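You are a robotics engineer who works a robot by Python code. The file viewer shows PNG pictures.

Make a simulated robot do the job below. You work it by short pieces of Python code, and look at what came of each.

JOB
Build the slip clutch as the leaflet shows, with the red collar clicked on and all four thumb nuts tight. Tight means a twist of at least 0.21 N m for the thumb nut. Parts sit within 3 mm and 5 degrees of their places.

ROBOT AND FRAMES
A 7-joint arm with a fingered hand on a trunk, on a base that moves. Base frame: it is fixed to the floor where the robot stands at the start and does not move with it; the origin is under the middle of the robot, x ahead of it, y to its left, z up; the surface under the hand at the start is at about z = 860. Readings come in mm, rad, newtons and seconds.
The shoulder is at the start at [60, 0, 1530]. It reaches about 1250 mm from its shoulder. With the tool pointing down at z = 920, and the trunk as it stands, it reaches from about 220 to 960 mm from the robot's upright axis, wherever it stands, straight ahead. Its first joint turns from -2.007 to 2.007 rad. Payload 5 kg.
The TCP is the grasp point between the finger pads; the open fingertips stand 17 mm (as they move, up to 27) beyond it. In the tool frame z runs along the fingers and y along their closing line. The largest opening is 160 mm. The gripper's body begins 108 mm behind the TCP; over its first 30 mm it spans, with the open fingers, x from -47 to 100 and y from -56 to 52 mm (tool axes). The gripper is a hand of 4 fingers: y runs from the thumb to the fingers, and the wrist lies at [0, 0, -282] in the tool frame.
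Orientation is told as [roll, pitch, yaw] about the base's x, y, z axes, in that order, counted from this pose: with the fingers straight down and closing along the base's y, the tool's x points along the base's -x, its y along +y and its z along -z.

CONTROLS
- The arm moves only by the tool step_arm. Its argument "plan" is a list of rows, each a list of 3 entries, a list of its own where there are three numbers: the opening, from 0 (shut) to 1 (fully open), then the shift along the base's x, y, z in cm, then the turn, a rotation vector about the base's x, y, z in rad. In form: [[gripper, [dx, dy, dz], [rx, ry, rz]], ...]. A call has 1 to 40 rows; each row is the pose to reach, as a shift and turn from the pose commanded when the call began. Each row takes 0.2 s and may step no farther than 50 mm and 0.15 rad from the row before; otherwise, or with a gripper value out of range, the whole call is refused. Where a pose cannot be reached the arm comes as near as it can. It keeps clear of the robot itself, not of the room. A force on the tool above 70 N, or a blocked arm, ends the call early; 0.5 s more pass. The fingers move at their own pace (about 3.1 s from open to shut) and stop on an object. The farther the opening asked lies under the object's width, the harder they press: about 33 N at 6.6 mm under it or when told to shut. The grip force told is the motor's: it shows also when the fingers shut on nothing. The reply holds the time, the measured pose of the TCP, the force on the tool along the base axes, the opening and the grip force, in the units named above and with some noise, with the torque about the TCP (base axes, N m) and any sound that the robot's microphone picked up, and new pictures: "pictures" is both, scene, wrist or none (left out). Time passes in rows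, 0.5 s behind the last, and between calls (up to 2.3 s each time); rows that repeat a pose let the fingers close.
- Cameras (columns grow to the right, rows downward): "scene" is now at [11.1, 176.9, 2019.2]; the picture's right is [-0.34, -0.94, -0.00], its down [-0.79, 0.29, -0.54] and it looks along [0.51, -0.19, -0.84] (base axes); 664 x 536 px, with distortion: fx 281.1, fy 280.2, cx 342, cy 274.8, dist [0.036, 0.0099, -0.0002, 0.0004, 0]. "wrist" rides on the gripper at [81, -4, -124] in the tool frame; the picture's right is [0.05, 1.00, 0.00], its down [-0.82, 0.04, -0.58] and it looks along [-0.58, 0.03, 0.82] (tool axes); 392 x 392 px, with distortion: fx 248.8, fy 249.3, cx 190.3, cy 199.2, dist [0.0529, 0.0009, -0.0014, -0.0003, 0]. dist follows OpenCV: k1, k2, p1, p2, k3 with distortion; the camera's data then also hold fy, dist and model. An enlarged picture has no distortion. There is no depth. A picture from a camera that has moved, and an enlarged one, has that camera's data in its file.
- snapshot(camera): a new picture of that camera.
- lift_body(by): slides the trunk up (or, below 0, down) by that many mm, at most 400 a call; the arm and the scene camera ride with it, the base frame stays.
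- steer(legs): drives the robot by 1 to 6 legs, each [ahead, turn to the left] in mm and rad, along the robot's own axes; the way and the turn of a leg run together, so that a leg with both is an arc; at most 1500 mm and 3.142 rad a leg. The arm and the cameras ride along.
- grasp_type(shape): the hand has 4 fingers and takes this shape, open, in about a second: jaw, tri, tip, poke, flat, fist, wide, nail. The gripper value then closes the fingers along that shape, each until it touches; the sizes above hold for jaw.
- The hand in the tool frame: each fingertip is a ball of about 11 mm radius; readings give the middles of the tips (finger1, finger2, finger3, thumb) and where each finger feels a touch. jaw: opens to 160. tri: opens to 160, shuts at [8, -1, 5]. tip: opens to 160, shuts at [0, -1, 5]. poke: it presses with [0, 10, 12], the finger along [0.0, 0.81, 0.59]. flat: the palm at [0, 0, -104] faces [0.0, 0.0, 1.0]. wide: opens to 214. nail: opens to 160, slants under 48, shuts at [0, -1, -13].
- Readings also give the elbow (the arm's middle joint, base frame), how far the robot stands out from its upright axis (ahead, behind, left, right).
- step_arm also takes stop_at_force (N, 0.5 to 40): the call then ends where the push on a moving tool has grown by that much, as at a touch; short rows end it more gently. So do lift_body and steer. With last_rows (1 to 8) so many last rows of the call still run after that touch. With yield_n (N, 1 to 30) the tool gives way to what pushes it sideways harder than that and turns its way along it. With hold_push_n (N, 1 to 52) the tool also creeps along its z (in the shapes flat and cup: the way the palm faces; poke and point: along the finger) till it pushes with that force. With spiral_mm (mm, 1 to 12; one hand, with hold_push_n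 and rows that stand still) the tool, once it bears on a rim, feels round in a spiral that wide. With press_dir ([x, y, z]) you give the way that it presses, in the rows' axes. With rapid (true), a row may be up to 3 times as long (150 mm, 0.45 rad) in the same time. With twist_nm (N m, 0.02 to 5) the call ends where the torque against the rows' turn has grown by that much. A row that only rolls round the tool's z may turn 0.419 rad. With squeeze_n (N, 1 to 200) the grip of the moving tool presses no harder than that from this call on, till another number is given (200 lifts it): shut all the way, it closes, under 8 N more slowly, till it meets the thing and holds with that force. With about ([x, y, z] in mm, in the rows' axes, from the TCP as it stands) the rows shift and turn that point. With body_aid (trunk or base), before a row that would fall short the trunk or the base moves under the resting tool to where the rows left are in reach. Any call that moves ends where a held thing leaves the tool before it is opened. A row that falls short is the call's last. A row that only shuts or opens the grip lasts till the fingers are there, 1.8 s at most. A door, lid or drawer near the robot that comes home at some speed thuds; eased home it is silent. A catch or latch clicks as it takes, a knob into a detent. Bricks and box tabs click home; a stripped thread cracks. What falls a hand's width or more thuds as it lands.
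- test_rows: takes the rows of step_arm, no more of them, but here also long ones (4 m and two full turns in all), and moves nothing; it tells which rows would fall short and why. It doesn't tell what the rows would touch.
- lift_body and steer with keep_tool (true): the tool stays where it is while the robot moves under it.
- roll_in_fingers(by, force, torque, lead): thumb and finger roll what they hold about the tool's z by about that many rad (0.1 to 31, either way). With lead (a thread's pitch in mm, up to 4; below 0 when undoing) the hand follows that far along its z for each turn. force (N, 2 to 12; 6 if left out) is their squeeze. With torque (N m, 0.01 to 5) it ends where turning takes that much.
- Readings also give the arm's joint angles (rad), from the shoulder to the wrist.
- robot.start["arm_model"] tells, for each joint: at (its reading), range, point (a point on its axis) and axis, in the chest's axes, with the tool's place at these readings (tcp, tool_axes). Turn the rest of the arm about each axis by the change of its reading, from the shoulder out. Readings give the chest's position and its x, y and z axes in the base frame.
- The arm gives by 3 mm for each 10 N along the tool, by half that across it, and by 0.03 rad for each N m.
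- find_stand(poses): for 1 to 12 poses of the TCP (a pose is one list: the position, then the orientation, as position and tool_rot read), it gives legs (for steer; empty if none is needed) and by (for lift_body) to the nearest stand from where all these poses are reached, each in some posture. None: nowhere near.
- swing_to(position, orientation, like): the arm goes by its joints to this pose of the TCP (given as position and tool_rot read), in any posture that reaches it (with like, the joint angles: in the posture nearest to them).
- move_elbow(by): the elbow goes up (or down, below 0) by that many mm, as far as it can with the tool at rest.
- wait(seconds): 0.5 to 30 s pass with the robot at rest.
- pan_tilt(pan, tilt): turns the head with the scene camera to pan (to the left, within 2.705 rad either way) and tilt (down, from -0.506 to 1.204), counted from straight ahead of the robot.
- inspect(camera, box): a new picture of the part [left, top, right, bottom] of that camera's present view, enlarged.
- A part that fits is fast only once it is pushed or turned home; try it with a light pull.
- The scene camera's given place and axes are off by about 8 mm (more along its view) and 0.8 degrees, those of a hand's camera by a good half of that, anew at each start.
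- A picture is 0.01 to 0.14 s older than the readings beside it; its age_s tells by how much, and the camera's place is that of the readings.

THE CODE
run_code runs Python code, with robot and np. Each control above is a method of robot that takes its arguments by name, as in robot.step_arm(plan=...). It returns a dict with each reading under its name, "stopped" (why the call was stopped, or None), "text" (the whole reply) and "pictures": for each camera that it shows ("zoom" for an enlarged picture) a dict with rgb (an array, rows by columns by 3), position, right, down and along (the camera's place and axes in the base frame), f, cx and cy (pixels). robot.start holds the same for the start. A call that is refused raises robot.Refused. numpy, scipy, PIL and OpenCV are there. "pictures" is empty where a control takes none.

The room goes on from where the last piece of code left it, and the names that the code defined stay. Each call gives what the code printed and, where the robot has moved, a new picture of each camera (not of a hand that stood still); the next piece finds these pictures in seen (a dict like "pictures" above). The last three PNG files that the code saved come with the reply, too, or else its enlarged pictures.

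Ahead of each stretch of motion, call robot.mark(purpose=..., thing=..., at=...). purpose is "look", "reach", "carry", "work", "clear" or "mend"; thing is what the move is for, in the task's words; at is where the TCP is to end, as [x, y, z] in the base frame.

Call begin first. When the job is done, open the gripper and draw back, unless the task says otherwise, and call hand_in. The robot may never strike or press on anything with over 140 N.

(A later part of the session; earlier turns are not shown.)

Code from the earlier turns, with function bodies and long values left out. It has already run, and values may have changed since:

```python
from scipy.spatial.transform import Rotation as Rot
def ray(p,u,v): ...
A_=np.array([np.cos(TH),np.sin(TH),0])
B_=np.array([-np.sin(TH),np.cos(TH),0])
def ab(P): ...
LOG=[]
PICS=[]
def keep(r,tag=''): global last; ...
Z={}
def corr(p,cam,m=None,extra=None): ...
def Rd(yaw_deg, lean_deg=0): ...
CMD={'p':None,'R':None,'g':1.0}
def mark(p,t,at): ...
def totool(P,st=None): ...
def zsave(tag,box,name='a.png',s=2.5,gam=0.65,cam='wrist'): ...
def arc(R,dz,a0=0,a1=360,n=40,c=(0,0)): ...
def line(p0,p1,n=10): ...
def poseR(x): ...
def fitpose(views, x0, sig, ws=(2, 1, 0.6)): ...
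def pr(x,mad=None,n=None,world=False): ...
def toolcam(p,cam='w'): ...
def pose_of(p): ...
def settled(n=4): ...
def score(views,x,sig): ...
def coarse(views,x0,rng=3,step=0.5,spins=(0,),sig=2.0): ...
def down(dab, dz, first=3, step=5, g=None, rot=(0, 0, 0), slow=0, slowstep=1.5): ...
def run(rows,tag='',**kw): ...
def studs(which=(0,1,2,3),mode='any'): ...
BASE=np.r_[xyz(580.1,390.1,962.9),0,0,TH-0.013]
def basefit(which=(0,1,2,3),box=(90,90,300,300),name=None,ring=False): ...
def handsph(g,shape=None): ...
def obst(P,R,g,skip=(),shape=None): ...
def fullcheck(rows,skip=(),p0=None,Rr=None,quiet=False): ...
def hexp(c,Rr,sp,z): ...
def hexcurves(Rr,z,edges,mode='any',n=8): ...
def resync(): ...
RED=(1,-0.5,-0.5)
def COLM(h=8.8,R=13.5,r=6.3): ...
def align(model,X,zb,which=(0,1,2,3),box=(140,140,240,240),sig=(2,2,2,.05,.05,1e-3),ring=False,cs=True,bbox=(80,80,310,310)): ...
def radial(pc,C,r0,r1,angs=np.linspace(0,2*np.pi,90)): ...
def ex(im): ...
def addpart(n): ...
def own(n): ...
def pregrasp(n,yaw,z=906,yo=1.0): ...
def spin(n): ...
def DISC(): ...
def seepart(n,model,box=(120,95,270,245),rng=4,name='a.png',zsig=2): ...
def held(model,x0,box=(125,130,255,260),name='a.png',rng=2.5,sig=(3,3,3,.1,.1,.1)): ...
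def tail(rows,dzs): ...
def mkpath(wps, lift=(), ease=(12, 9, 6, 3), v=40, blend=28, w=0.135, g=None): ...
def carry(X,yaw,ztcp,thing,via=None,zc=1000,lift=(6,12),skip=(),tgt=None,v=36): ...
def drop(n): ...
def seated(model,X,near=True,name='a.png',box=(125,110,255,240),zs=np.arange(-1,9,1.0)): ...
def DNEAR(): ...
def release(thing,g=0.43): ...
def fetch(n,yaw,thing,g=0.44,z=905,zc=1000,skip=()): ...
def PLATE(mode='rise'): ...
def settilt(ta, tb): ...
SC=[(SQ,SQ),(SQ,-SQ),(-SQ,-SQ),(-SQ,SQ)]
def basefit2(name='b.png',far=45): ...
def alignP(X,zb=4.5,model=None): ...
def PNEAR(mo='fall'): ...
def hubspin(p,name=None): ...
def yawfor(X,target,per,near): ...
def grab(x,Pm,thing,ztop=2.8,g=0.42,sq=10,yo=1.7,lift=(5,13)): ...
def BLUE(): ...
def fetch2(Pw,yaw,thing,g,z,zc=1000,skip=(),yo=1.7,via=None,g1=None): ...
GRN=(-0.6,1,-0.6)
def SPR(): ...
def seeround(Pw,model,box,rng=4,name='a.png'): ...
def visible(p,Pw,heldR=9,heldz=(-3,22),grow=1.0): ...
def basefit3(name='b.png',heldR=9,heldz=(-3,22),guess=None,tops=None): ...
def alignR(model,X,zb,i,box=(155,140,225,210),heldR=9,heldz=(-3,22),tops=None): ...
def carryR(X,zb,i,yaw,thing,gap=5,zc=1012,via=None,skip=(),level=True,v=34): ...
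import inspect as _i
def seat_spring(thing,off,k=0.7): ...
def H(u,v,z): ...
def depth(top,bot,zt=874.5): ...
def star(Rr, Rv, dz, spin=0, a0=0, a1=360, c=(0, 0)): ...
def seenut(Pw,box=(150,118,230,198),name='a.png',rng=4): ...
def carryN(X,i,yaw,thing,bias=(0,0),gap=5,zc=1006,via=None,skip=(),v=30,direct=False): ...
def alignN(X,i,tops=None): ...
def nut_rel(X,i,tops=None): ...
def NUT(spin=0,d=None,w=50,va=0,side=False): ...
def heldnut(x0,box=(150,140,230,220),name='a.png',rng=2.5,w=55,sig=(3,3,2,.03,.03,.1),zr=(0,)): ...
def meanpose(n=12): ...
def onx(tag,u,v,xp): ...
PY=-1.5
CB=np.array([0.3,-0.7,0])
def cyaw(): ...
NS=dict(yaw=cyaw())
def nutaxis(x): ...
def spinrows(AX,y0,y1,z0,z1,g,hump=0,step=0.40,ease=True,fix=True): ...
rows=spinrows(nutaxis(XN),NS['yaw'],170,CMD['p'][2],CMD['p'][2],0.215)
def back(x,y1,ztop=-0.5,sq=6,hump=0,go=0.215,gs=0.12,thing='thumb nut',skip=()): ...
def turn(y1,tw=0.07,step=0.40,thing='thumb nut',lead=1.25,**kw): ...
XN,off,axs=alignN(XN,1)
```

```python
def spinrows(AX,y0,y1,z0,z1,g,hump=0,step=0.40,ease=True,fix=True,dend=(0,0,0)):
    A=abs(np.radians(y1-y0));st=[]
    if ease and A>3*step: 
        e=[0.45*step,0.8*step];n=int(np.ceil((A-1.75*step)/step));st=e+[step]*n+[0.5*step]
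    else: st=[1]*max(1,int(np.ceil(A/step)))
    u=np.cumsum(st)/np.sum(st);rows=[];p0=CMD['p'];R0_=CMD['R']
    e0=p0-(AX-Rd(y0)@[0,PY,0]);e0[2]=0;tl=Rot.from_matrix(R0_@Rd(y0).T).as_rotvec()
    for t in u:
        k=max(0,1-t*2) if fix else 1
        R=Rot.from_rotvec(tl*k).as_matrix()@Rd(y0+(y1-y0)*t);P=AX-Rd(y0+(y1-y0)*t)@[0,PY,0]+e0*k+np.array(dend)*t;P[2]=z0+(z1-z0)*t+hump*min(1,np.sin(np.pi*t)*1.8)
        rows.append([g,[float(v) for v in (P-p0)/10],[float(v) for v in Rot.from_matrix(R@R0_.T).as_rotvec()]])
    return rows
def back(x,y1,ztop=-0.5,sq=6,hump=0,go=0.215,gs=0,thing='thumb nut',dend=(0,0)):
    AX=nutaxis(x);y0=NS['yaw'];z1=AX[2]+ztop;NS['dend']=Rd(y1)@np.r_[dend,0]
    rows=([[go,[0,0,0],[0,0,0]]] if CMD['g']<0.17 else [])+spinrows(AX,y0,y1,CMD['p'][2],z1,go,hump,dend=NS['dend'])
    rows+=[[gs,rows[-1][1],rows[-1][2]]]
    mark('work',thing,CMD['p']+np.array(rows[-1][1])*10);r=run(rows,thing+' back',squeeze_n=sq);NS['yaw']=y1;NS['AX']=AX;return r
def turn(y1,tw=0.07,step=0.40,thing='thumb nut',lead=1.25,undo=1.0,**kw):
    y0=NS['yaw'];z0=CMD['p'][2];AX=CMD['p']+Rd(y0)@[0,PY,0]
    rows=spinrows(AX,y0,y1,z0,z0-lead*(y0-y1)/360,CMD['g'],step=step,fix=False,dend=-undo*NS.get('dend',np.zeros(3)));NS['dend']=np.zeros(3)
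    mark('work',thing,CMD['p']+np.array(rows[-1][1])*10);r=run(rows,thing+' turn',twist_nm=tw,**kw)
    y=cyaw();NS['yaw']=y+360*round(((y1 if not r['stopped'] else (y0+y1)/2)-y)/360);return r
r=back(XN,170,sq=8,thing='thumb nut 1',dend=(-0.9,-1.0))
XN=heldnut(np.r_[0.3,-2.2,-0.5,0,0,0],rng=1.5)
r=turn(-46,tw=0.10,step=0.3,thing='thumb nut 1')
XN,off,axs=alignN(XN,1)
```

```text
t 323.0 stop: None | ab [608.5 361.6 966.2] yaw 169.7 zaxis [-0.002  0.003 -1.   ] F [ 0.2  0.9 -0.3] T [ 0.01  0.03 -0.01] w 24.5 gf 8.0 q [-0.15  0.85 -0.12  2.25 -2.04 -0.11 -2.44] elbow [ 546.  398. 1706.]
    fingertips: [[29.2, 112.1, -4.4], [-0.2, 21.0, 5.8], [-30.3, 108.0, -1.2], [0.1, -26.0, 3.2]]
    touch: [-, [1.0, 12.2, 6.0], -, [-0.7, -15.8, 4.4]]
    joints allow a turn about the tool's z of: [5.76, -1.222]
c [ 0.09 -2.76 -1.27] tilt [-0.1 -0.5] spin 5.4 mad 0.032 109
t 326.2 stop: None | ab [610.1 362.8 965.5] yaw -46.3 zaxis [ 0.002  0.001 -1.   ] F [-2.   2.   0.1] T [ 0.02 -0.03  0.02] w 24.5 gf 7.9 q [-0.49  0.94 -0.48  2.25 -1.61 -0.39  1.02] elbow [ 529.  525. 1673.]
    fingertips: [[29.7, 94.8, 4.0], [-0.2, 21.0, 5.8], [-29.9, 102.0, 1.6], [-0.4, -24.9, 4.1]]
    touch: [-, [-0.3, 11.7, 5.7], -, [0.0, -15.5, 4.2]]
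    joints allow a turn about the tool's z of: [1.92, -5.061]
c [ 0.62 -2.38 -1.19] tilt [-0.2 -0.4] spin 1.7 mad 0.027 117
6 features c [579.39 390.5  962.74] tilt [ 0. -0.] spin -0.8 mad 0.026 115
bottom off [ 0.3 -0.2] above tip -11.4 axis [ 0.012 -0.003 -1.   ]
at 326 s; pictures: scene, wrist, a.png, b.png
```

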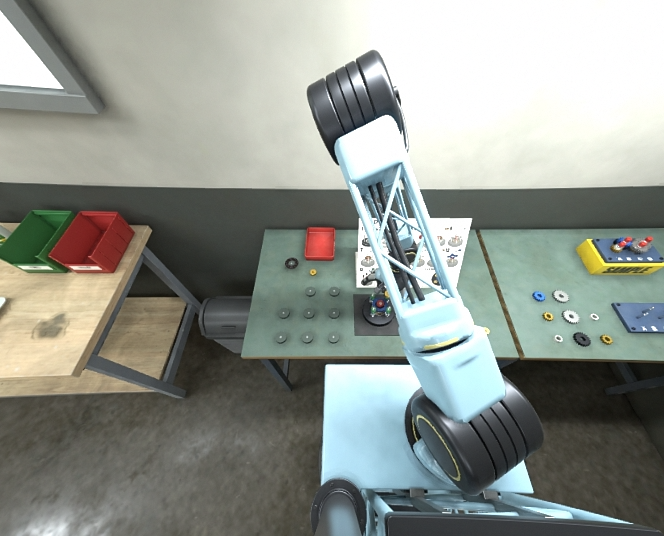

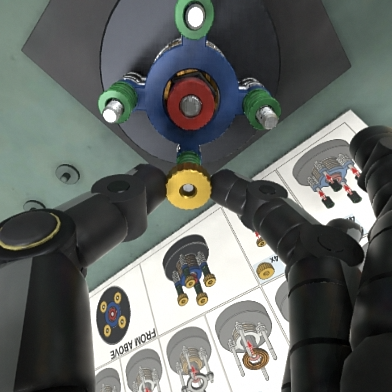

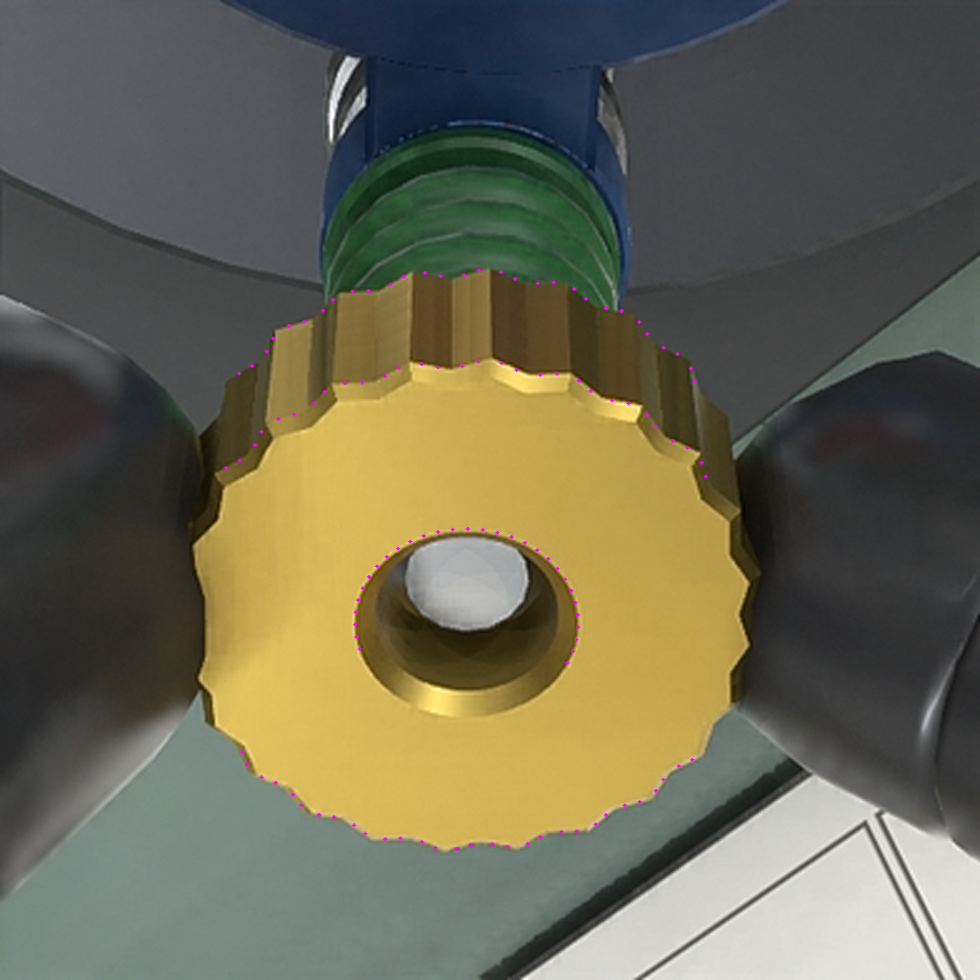

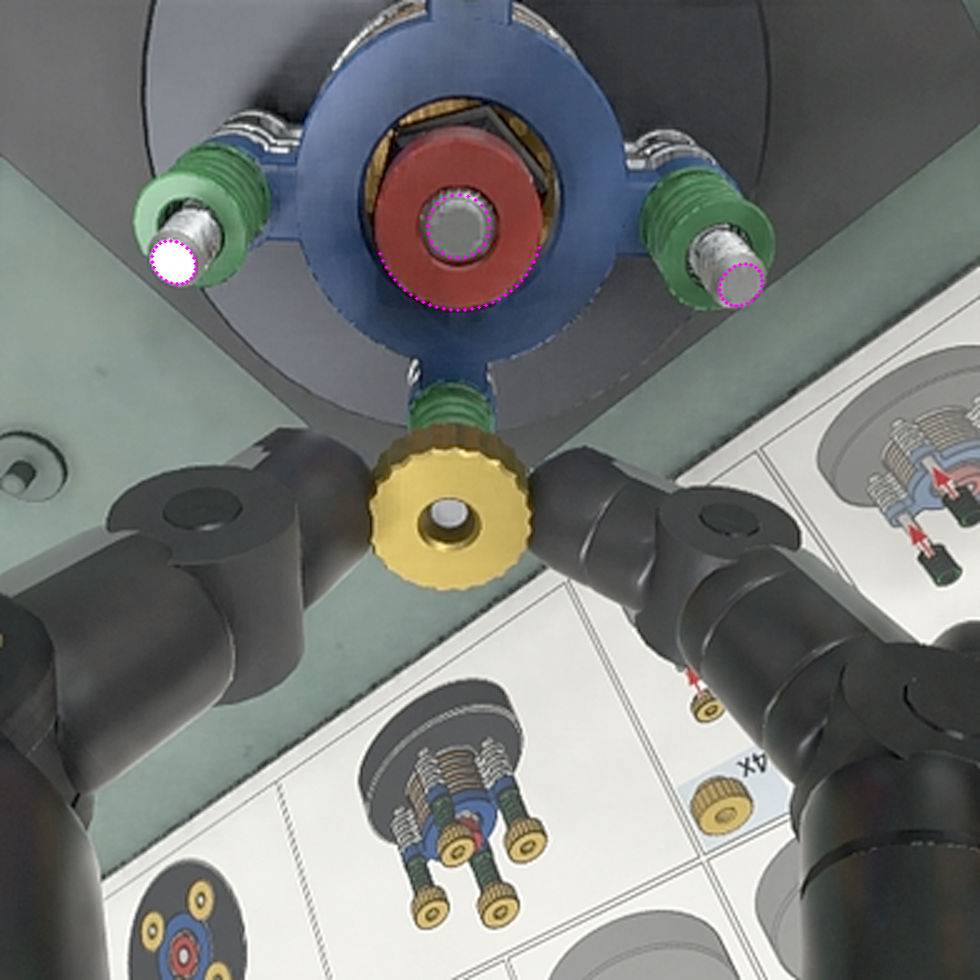

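```python
for t,r_ in LOG:
    if r_.get('gripper_force',0)>8.5: print(t,r_['time_s'],r_['shape'],r_['gripper_force'],r_['grip_width'],r_['fingertips'])
```

```text
hub_grip 49.0 nail 11.9 23.0 [[29.4, 120.2, -11.2], [0.2, 19.8, -12.5], [-30.0, 120.9, -11.5], [0.3, -25.6, -14.0]]
hub_carry 52.8 nail 11.7 21.5 [[30.5, 95.7, 3.8], [0.2, 19.8, -12.5], [-29.7, 95.3, 3.8], [0.2, -24.6, -14.2]]
hub_down 57.1 nail 11.8 21.7 [[30.5, 95.7, 3.8], [0.2, 19.8, -12.5], [-29.7, 95.3, 3.8], [0.7, -25.1, -14.8]]
col_shut 70.5 nail 10.0 20.5 [[30.8, 108.5, -1.1], [-0.2, 18.1, -13.5], [-29.9, 101.8, 2.3], [-0.2, -24.8, -15.5]]
col_lift 71.7 nail 10.3 19.5 [[30.8, 108.5, -1.1], [-0.2, 18.1, -13.5], [-29.4, 100.1, 3.3], [0.1, -25.5, -13.8]]
col_press 87.2 nail 9.7 21.3 [[30.0, 94.9, 5.2], [0.8, 19.1, -12.7], [-29.6, 94.9, 4.7], [0.3, -25.0, -14.7]]
col_pull 88.2 nail 9.8 20.6 [[30.0, 94.9, 5.2], [-0.2, 18.9, -11.4], [-29.6, 94.9, 4.7], [0.3, -25.0, -14.7]]
friction disc 1 grip 98.8 tip 10.0 52.5 [[29.8, 110.0, -3.2], [-0.4, 35.6, 5.4], [-29.7, 111.1, -4.3], [0.4, -39.7, 4.4]]
friction disc 1 carry 102.3 tip 10.5 52.0 [[29.9, 95.8, 4.1], [-0.4, 35.6, 5.4], [-30.3, 100.1, 2.3], [0.4, -39.7, 4.4]]
D2_down 105.2 tip 9.7 51.9 [[29.9, 95.8, 4.1], [-0.4, 35.6, 5.4], [-30.3, 100.1, 2.3], [0.4, -39.7, 4.4]]
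steel plate 1 grip 113.1 tip 12.3 52.3 [[29.7, 112.8, -5.4], [0.0, 36.2, 5.9], [-30.7, 113.4, -4.9], [-0.2, -39.0, 3.9]]
steel plate 1 carry 116.9 tip 12.1 52.4 [[30.0, 95.0, 4.5], [0.0, 36.2, 5.9], [-30.3, 95.2, 3.1], [-0.2, -39.0, 3.9]]
P2_down 120.1 tip 11.9 52.4 [[30.0, 95.0, 4.5], [0.0, 36.2, 5.9], [-30.3, 95.2, 3.1], [-0.2, -39.0, 3.9]]
friction disc 2 grip 128.7 tip 10.2 52.3 [[30.1, 112.0, -5.6], [0.1, 35.5, 6.3], [-29.9, 106.6, -1.8], [-0.4, -38.6, 4.2]]
friction disc 2 carry 133.1 tip 10.5 52.2 [[30.3, 93.6, 5.2], [0.1, 35.5, 6.3], [-29.8, 100.0, 3.0], [-0.4, -38.6, 4.2]]
D1_down 135.8 tip 10.0 52.1 [[30.3, 93.6, 5.2], [0.1, 35.5, 6.3], [-29.8, 100.0, 3.0], [-0.4, -38.6, 4.2]]
steel plate 2 grip 144.9 tip 12.4 51.9 [[30.1, 103.7, 0.6], [0.0, 35.3, 6.2], [-30.2, 96.8, 3.0], [-0.7, -38.7, 4.1]]
steel plate 2 carry 148.6 tip 12.1 51.9 [[30.5, 94.5, 4.6], [0.0, 35.3, 6.2], [-30.4, 95.3, 4.9], [-0.7, -38.7, 4.1]]
P1_down 151.6 tip 12.0 51.9 [[30.5, 94.5, 4.6], [0.0, 35.3, 6.2], [-30.4, 95.3, 4.9], [-0.7, -38.7, 4.1]]
friction disc 3 grip 160.3 tip 9.8 52.8 [[30.5, 100.8, 2.3], [-0.1, 36.9, 6.2], [-29.6, 103.1, 1.3], [0.4, -38.8, 3.4]]
friction disc 3 carry 163.8 tip 10.1 52.8 [[29.6, 94.9, 5.0], [-0.1, 36.9, 6.2], [-30.0, 100.9, 2.9], [0.4, -38.8, 3.4]]
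D3_down 166.0 tip 10.0 52.8 [[29.6, 94.9, 5.0], [-0.1, 36.9, 6.2], [-30.0, 100.9, 2.9], [0.4, -38.8, 3.4]]
steel plate 3 grip 175.0 tip 11.3 52.4 [[30.3, 103.0, 2.2], [-0.3, 35.9, 5.5], [-29.7, 100.4, 3.1], [0.1, -39.5, 4.4]]
steel plate 3 carry 178.0 tip 11.9 52.4 [[30.3, 103.0, 2.2], [-0.3, 35.9, 5.5], [-29.8, 98.9, 3.6], [0.1, -39.5, 4.4]]
P3_down 180.9 tip 11.6 52.4 [[30.3, 103.0, 2.2], [-0.3, 35.9, 5.5], [-29.8, 98.9, 3.6], [0.1, -39.5, 4.4]]
friction disc 4 grip 189.7 tip 10.1 51.8 [[30.7, 98.3, 3.1], [-0.1, 36.4, 5.8], [-29.7, 99.6, 1.7], [0.2, -39.1, 4.2]]
friction disc 4 carry 193.0 tip 9.8 51.8 [[30.6, 96.5, 4.1], [-0.1, 36.4, 5.8], [-30.1, 96.5, 4.6], [0.2, -39.1, 4.2]]
D4_down 195.1 tip 9.6 51.8 [[30.6, 96.5, 4.1], [-0.1, 36.4, 5.8], [-30.1, 96.5, 4.6], [0.2, -39.1, 4.2]]
blue pressure plate grip 203.5 tip 14.1 52.4 [[30.2, 97.9, 3.2], [-0.8, 36.2, 5.8], [-29.5, 99.7, 2.7], [0.4, -38.9, 4.0]]
blue pressure plate carry 206.9 tip 14.0 52.5 [[30.1, 94.9, 3.7], [-0.8, 36.2, 5.8], [-30.2, 97.4, 3.1], [0.4, -38.9, 4.0]]
B_down 209.5 tip 13.8 52.5 [[30.1, 94.9, 3.7], [-0.8, 36.2, 5.8], [-30.2, 97.4, 3.1], [0.4, -38.9, 4.0]]
at 326 s; pictures: none, as the robot has not moved
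```

```python
r=back(XN,170,sq=8,thing='thumb nut 1',dend=(-1.0,-1.3))
XN=heldnut(np.r_[0.3,-2.2,-0.5,0,0,0],rng=1.5)
r=turn(-46,tw=0.09,step=0.25,thing='thumb nut 1')
XN,off,axs=alignN(XN,1);print(NS['yaw'])
```

```text
t 331.4 stop: None | ab [608.  361.4 966.3] yaw 169.8 zaxis [-0.002  0.003 -1.   ] F [ 0.1  0.2 -0.2] T [-0.01 -0.01 -0.04] w 24.4 gf 8.4 q [-0.19  0.85 -0.16  2.25 -1.95 -0.13 -2.52] elbow [ 540.  411. 1704.]
    fingertips: [[30.7, 113.6, -6.2], [0.4, 21.6, 5.7], [-29.2, 113.7, -5.4], [-0.4, -24.9, 4.1]]
    touch: [-, [1.1, 12.4, 6.1], -, [-0.2, -14.2, 3.8]]
    joints allow a turn about the tool's z of: [5.76, -1.222]
c [ 0.7  -1.83  0.23] tilt [-0.1 -0.5] spin 8.1 mad 0.023 98
t 335.3 stop: None | ab [609.5 362.6 965.7] yaw -46.3 zaxis [ 0.006 -0.004 -1.   ] F [-0.3  2.1 -0.2] T [0.07 0.01 0.05] w 24.7 gf 8.0 q [-0.49  0.93 -0.48  2.25 -1.6  -0.38  1.02] elbow [ 529.  524. 1674.]
    fingertips: [[30.6, 94.0, 4.1], [0.4, 21.6, 5.7], [-29.5, 98.5, 1.6], [-0.4, -24.9, 4.1]]
    touch: [-, [-0.1, 13.3, 5.8], -, [-1.4, -15.0, 3.6]]
    joints allow a turn about the tool's z of: [1.92, -5.061]
c [ 0.45 -1.88 -0.17] tilt [-0.1 -0.2] spin 3.1 mad 0.035 118
6 features c [580.54 390.1  962.36] tilt [0. 0.] spin -0.7 mad 0.028 112
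bottom off [ 0.26 -0.19] above tip -12.1 axis [ 0.008 -0.005 -1.   ]
-46.00000000000001
at 335 s; pictures: scene, wrist, a.png, b.png
```

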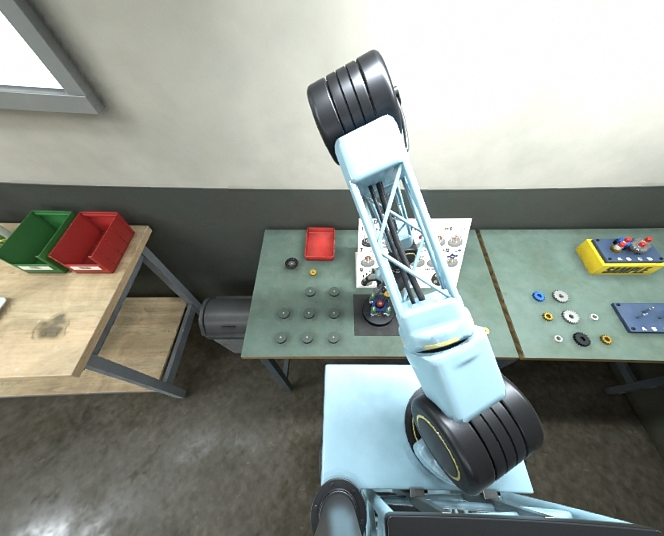

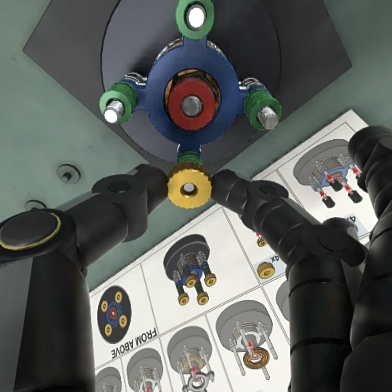

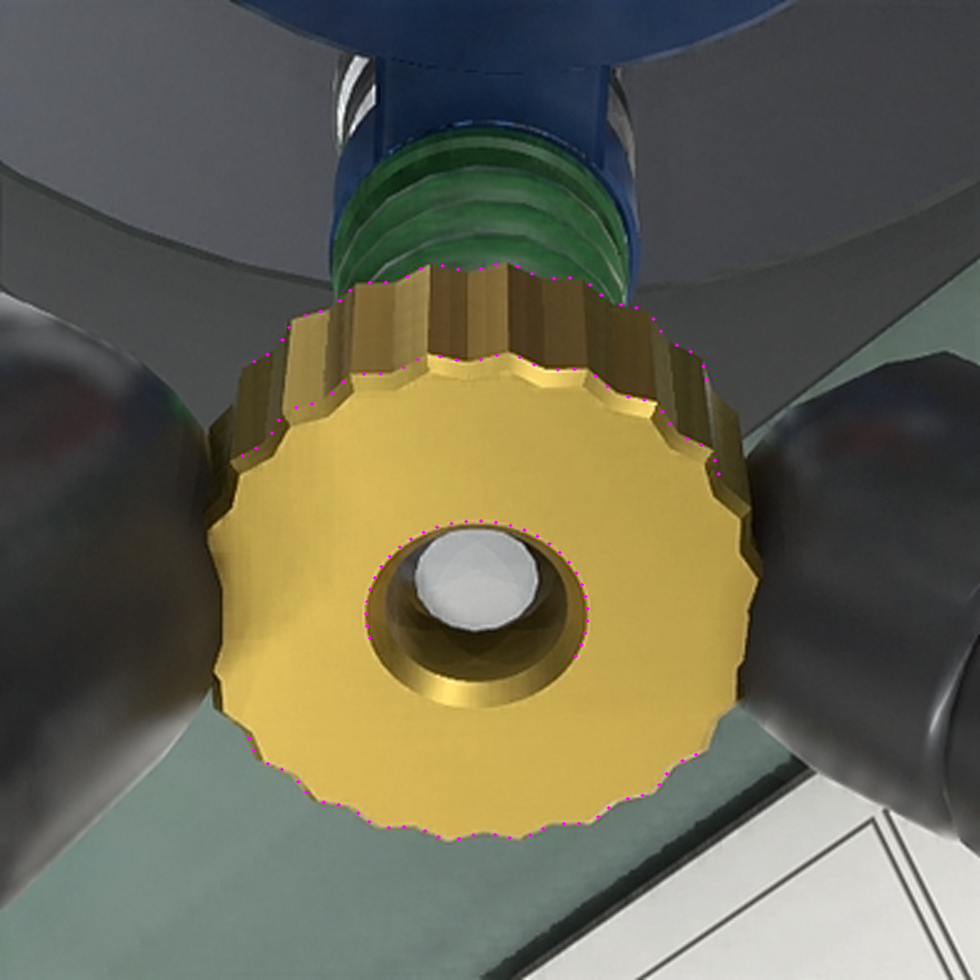

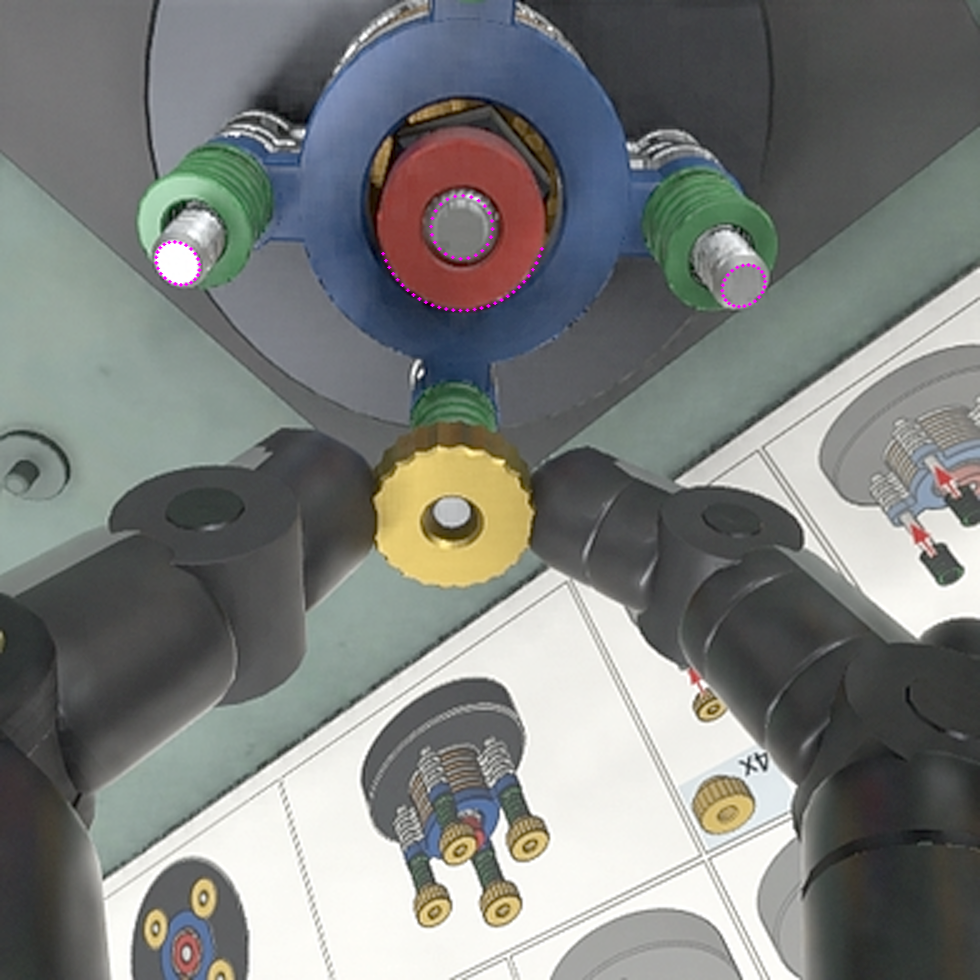

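```python
r=back(XN,170,sq=8,thing='thumb nut 1',dend=(-0.8,-1.2))
XN=heldnut(np.r_[0.3,-2.2,-0.5,0,0,0],rng=1.5)
r=turn(-46,tw=0.09,step=0.25,thing='thumb nut 1')
XN,off,axs=alignN(XN,1);print(NS['yaw'])
```

```text
t 340.3 stop: None | ab [607.3 361.8 964.8] yaw 169.9 zaxis [-0.002 -0.003 -1.   ] F [ 0.3  0.1 -1. ] T [-0.02 -0.01  0.  ] w 24.9 gf 7.8 q [-0.2   0.86 -0.17  2.25 -1.91 -0.14 -2.56] elbow [ 542.  415. 1701.]
    fingertips: [[30.8, 118.8, -9.3], [0.4, 21.6, 5.7], [-29.9, 119.3, -9.1], [0.4, -26.2, 4.2]]
    touch: [-, [1.6, 13.0, 6.1], -, [-0.9, -15.4, 3.8]]
    joints allow a turn about the tool's z of: [5.76, -1.222]
c [-0.11 -2.27 -0.73] tilt [ 0.1 -0.6] spin 9.4 mad 0.028 103
t 344.1 stop: None | ab [609.2 363.4 964.4] yaw -46.1 zaxis [ 0.003 -0.001 -1.   ] F [-0.7 -0.7 -0.2] T [-0.01 -0.01  0.07] w 23.4 gf 8.0 q [-0.49  0.94 -0.48  2.24 -1.61 -0.38  1.02] elbow [ 528.  526. 1670.]
    fingertips: [[30.0, 97.5, 3.8], [0.4, 21.6, 5.7], [-29.6, 94.0, 3.7], [0.4, -25.2, 3.8]]
    touch: [-, [0.5, 13.4, 5.5], -, [-0.4, -15.8, 4.3]]
    joints allow a turn about the tool's z of: [1.92, -5.061]
c [ 0.24 -1.85 -0.56] tilt [-0.2 -0.4] spin 1.1 mad 0.038 109
6 features c [579.99 390.81 963.23] tilt [ 0. -0.] spin -0.7 mad 0.033 121
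bottom off [ 0.33 -0.23] above tip -12.9 axis [ 0.01  -0.005 -1.   ]
-46.00000000000003
at 344 s; pictures: scene, wrist, a.png, b.png
```

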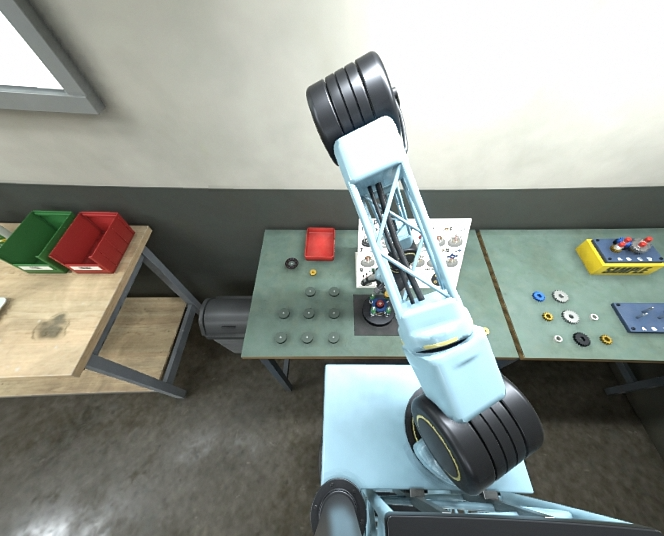

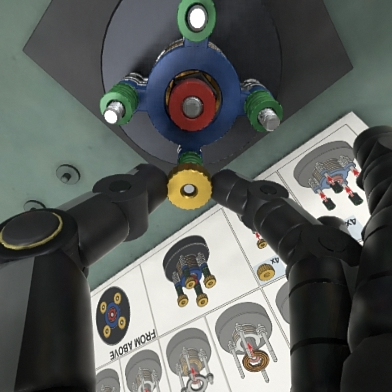

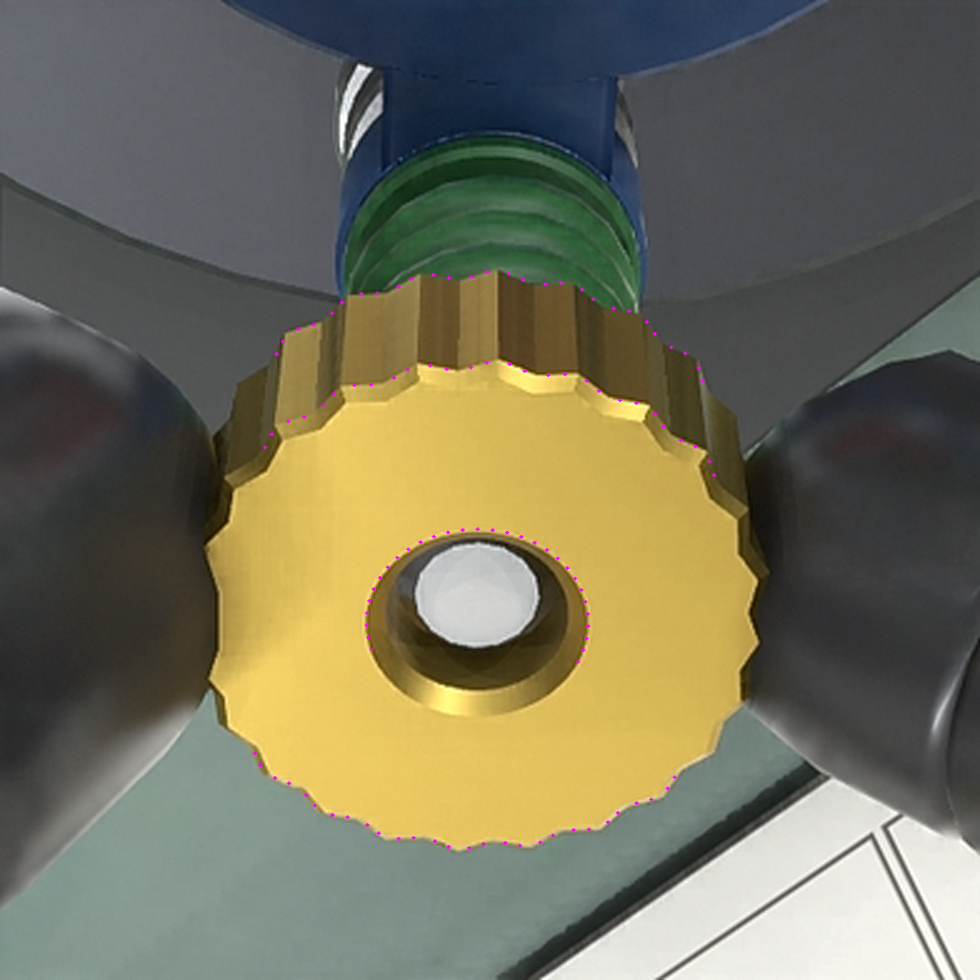

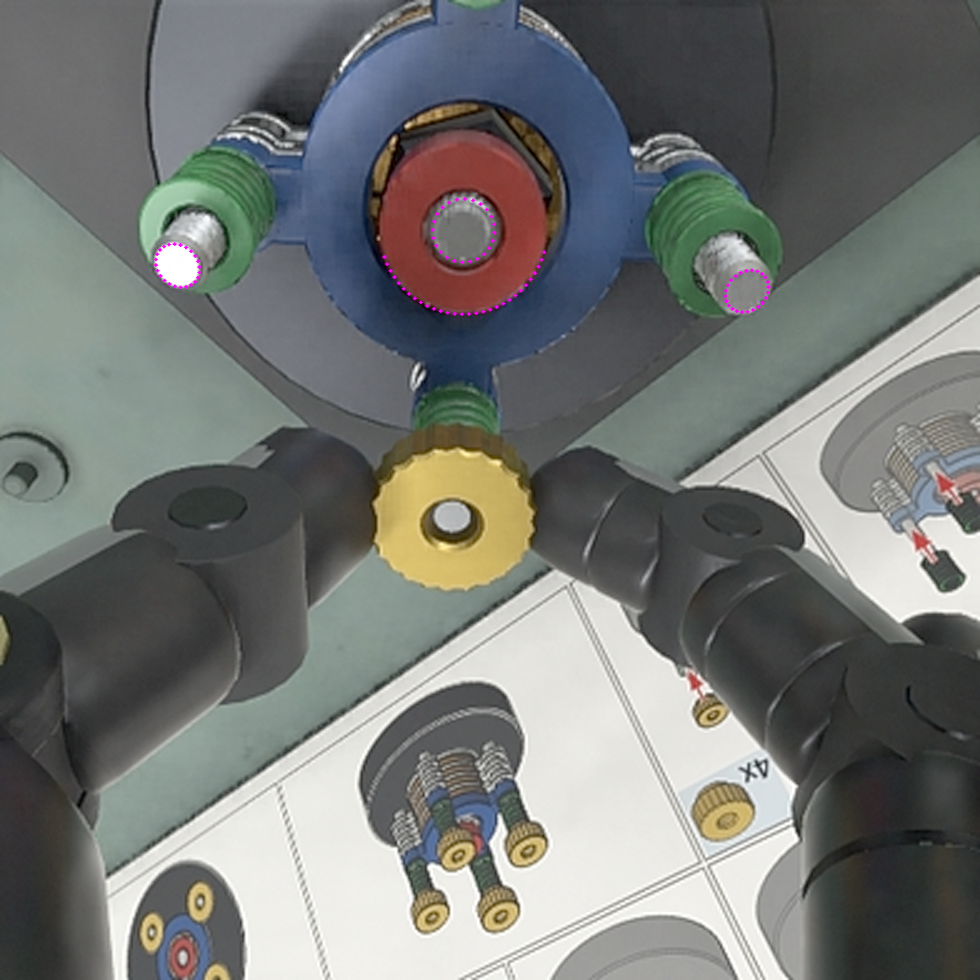

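```python
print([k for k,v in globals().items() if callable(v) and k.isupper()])
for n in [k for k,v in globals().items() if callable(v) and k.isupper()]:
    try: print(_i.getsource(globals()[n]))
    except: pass
zsave('sc',(352,280,407,335),'c.png',gam=.7,cam='scene',s=1.6)
zsave('pl',(90,0,300,210),'a.png',gam=.6)
```

```text
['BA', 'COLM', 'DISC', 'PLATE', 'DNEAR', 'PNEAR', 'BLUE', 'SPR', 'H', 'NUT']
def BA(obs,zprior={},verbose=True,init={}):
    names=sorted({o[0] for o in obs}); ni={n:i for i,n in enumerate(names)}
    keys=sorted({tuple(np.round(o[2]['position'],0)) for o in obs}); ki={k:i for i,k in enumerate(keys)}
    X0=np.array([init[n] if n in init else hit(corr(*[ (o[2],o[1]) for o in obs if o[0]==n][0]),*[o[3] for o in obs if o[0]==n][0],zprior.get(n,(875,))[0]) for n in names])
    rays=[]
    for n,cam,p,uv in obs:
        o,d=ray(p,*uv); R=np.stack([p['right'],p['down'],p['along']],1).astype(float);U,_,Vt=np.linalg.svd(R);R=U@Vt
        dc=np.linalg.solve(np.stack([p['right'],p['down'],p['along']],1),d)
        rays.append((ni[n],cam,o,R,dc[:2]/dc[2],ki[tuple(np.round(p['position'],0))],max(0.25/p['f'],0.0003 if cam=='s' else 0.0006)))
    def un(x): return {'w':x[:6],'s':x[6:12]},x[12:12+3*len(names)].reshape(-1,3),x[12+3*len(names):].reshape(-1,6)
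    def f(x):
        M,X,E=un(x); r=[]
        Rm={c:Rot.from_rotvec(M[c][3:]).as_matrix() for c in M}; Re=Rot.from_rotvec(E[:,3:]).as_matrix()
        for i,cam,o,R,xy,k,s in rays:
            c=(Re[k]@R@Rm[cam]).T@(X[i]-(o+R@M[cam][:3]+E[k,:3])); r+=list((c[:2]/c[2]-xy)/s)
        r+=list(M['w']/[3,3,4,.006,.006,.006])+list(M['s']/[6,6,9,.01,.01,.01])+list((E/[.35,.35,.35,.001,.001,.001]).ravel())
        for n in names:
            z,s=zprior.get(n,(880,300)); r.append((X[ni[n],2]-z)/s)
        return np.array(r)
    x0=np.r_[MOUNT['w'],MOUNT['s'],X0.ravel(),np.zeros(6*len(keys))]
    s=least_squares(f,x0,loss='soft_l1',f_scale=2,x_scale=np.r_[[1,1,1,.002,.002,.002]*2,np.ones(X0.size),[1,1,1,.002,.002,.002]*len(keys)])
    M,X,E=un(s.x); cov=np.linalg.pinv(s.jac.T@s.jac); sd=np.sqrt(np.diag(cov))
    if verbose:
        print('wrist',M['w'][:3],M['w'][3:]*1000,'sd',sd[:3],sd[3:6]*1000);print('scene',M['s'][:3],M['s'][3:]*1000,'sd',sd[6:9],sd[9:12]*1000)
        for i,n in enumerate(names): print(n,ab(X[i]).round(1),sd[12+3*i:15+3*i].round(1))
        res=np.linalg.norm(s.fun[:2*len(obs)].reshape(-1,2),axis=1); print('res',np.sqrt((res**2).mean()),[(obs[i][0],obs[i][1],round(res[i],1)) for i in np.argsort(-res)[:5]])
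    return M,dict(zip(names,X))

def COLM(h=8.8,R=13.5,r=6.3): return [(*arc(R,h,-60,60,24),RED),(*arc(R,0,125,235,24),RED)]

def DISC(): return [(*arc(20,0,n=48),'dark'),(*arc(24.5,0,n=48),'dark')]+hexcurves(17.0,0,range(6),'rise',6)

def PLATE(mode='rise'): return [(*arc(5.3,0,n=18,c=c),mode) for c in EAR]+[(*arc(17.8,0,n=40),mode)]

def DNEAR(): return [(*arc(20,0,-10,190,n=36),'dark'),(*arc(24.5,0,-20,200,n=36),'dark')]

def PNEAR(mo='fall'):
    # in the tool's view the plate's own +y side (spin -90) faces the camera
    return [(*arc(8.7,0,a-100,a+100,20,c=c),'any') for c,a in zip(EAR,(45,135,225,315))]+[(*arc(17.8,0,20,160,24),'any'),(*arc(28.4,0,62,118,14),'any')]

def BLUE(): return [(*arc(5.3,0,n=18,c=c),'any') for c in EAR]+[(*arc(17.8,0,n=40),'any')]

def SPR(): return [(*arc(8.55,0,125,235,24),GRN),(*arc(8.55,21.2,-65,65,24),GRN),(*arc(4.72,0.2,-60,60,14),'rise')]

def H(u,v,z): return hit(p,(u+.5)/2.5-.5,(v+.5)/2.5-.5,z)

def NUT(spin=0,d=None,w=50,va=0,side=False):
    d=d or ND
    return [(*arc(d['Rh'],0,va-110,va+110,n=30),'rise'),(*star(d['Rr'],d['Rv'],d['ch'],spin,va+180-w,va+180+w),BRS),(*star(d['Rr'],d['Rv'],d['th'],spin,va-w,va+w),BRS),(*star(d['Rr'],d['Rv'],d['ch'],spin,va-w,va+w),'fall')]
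at 344 s; pictures: c.png, a.png
```

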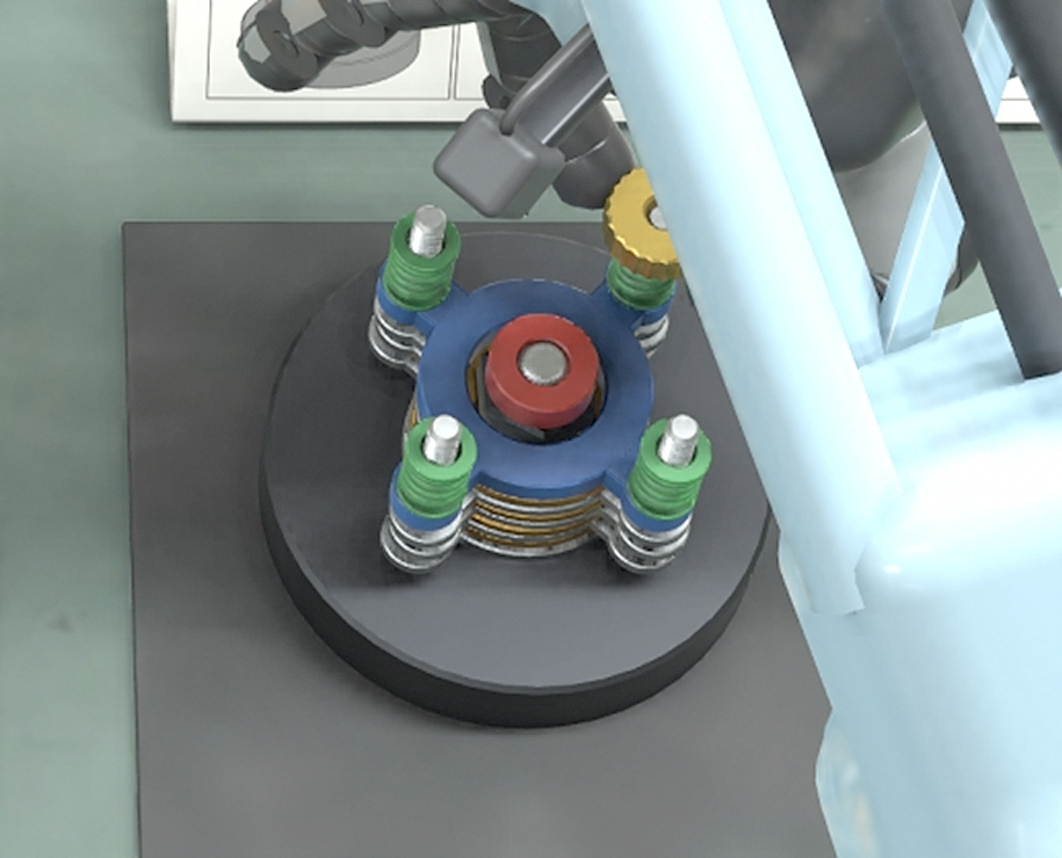

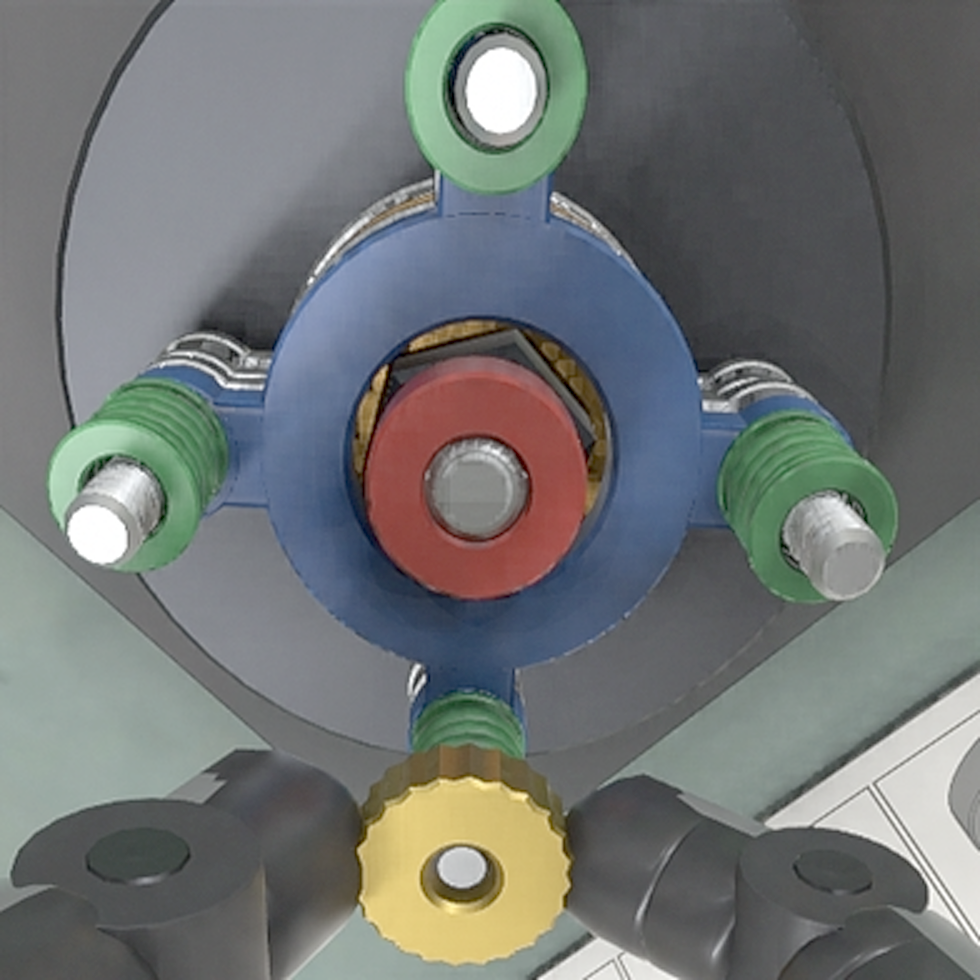

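```python
def plate_state(p):
    pc=corr(p,'w');Rb=poseR(BASE)
    v=[(pc,[(*arc(3.0,0,n=24,c=SC[i]),'any') for i in (0,2,3)]+[(*arc(13.5,-22.6,n=40),RED)])]
    x=coarse(v,BASE,rng=2.8,step=.4,sig=1);x,mad,n=fitpose(v,x,[3,3,2,1e-4,1e-4,.003],(1.2,.9,.8))
    out=[]
    for i in (0,2,3):
        c=x[:3]+poseR(x)@np.r_[SC[i],-11.6];m=[(*arc(8.55,0,n=40),GRN)]
        va=np.degrees(np.arctan2(*(pc['position']-c)[[1,0]]))
        m=[(*arc(8.55,0,va+90,va+270,n=30),GRN)] if i!=3 else m
        y,mad,n=fitpose([(pc,m)],np.r_[c,0,0,0],[3,3,3 if i==3 else 1e-3,1e-4,1e-4,1e-4],(1.5,1,.8));out.append(ab(y[:3]-c).round(2))
    c=x[:3]+poseR(x)@np.r_[0,0,-33.6];y,mad,n=fitpose([(pc,[(*arc(28.4,0,n=90),(-1,0,1))])],np.r_[c,0,0,0],[3,3,3,.1,.1,1e-4],(1.5,1,.8))
    return out,ab(y[:3]-c).round(2),np.degrees(y[3:5]).round(2)
for t,c,p,s in PICS:
    if c=='wrist' and t.endswith('1 turn'): print(s['time_s'],plate_state(p),s['wrist_torque'])
print([ (t,c) for t,c,p,s in PICS[-6:]])
```

```text
[('start', 'scene'), ('start', 'wrist'), ('drive1', 'scene'), ('drive2', 'scene'), ('head', 'scene')]
at 344 s; pictures: none, as the robot has not moved
```

```python
print(plate_state(Z['pl']))
print(plate_state(Z['all4']))
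```

```text
([array([-0.49,  0.05, -0.  ]), array([-0.42,  0.23, -0.  ]), array([-0.23, -0.12,  0.69])], array([-0.12,  1.07,  2.44]), array([1.12, 0.23]))
([array([-0.38, -0.41, -0.  ]), array([-0.54,  0.18, -0.  ]), array([ 0.85, -1.84,  2.18])], array([ 0.96, -0.81,  1.73]), array([ 1.21, -0.21]))
at 344 s; pictures: none, as the robot has not moved
```

```python
r=back(XN,170,sq=8,thing='thumb nut 1',dend=(-0.9,-1.2))
XN=heldnut(np.r_[0.3,-2.2,-0.5,0,0,0],rng=1.5)
r=turn(-46,tw=0.09,step=0.25,thing='thumb nut 1')
XN,off,axs=alignN(XN,1);print(NS['yaw'])
```

```text
t 349.5 stop: None | ab [607.8 361.5 964.3] yaw 170.0 zaxis [-0.    -0.001 -1.   ] F [-0.6  1.9  0.6] T [ 0.01 -0.04 -0.04] w 22.2 gf 8.4 q [-0.2   0.86 -0.18  2.25 -1.87 -0.14 -2.59] elbow [ 541.  418. 1699.]
    fingertips: [[30.5, 108.3, -1.6], [0.4, 21.6, 5.7], [-30.2, 113.4, -5.7], [0.4, -25.2, 3.8]]
    touch: [-, [1.7, 13.5, 5.8], -, [-1.4, -15.2, 4.8]]
    joints allow a turn about the tool's z of: [5.76, -1.222]
c [-0.04 -1.86 -0.96] tilt [ 0.1 -0.7] spin 7.1 mad 0.027 95
t 353.3 stop: None | ab [608.2 362.6 964.1] yaw -46.2 zaxis [-0.001 -0.004 -1.   ] F [-2.7 -1.6 -0.2] T [0.   0.01 0.1 ] w 21.8 gf 7.7 q [-0.49  0.94 -0.48  2.24 -1.62 -0.38  1.03] elbow [ 530.  526. 1672.]
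    fingertips: [[29.8, 108.5, -1.1], [0.4, 21.6, 5.7], [-29.8, 95.4, 3.7], [0.4, -25.2, 3.8]]
    touch: [-, [-0.2, 12.9, 5.8], -, [-0.1, -14.6, 3.6]]
    joints allow a turn about the tool's z of: [1.92, -5.061]
c [ 0.62 -2.   -0.86] tilt [-0.3 -0.4] spin 13.1 mad 0.031 119
6 features c [580.09 390.8  963.1 ] tilt [0. 0.] spin -0.7 mad 0.022 115
bottom off [ 0.23 -0.17] above tip -13.6 axis [ 0.008 -0.006 -1.   ]
-46.00000000000003
at 355 s; pictures: scene, wrist, a.png, b.png
```

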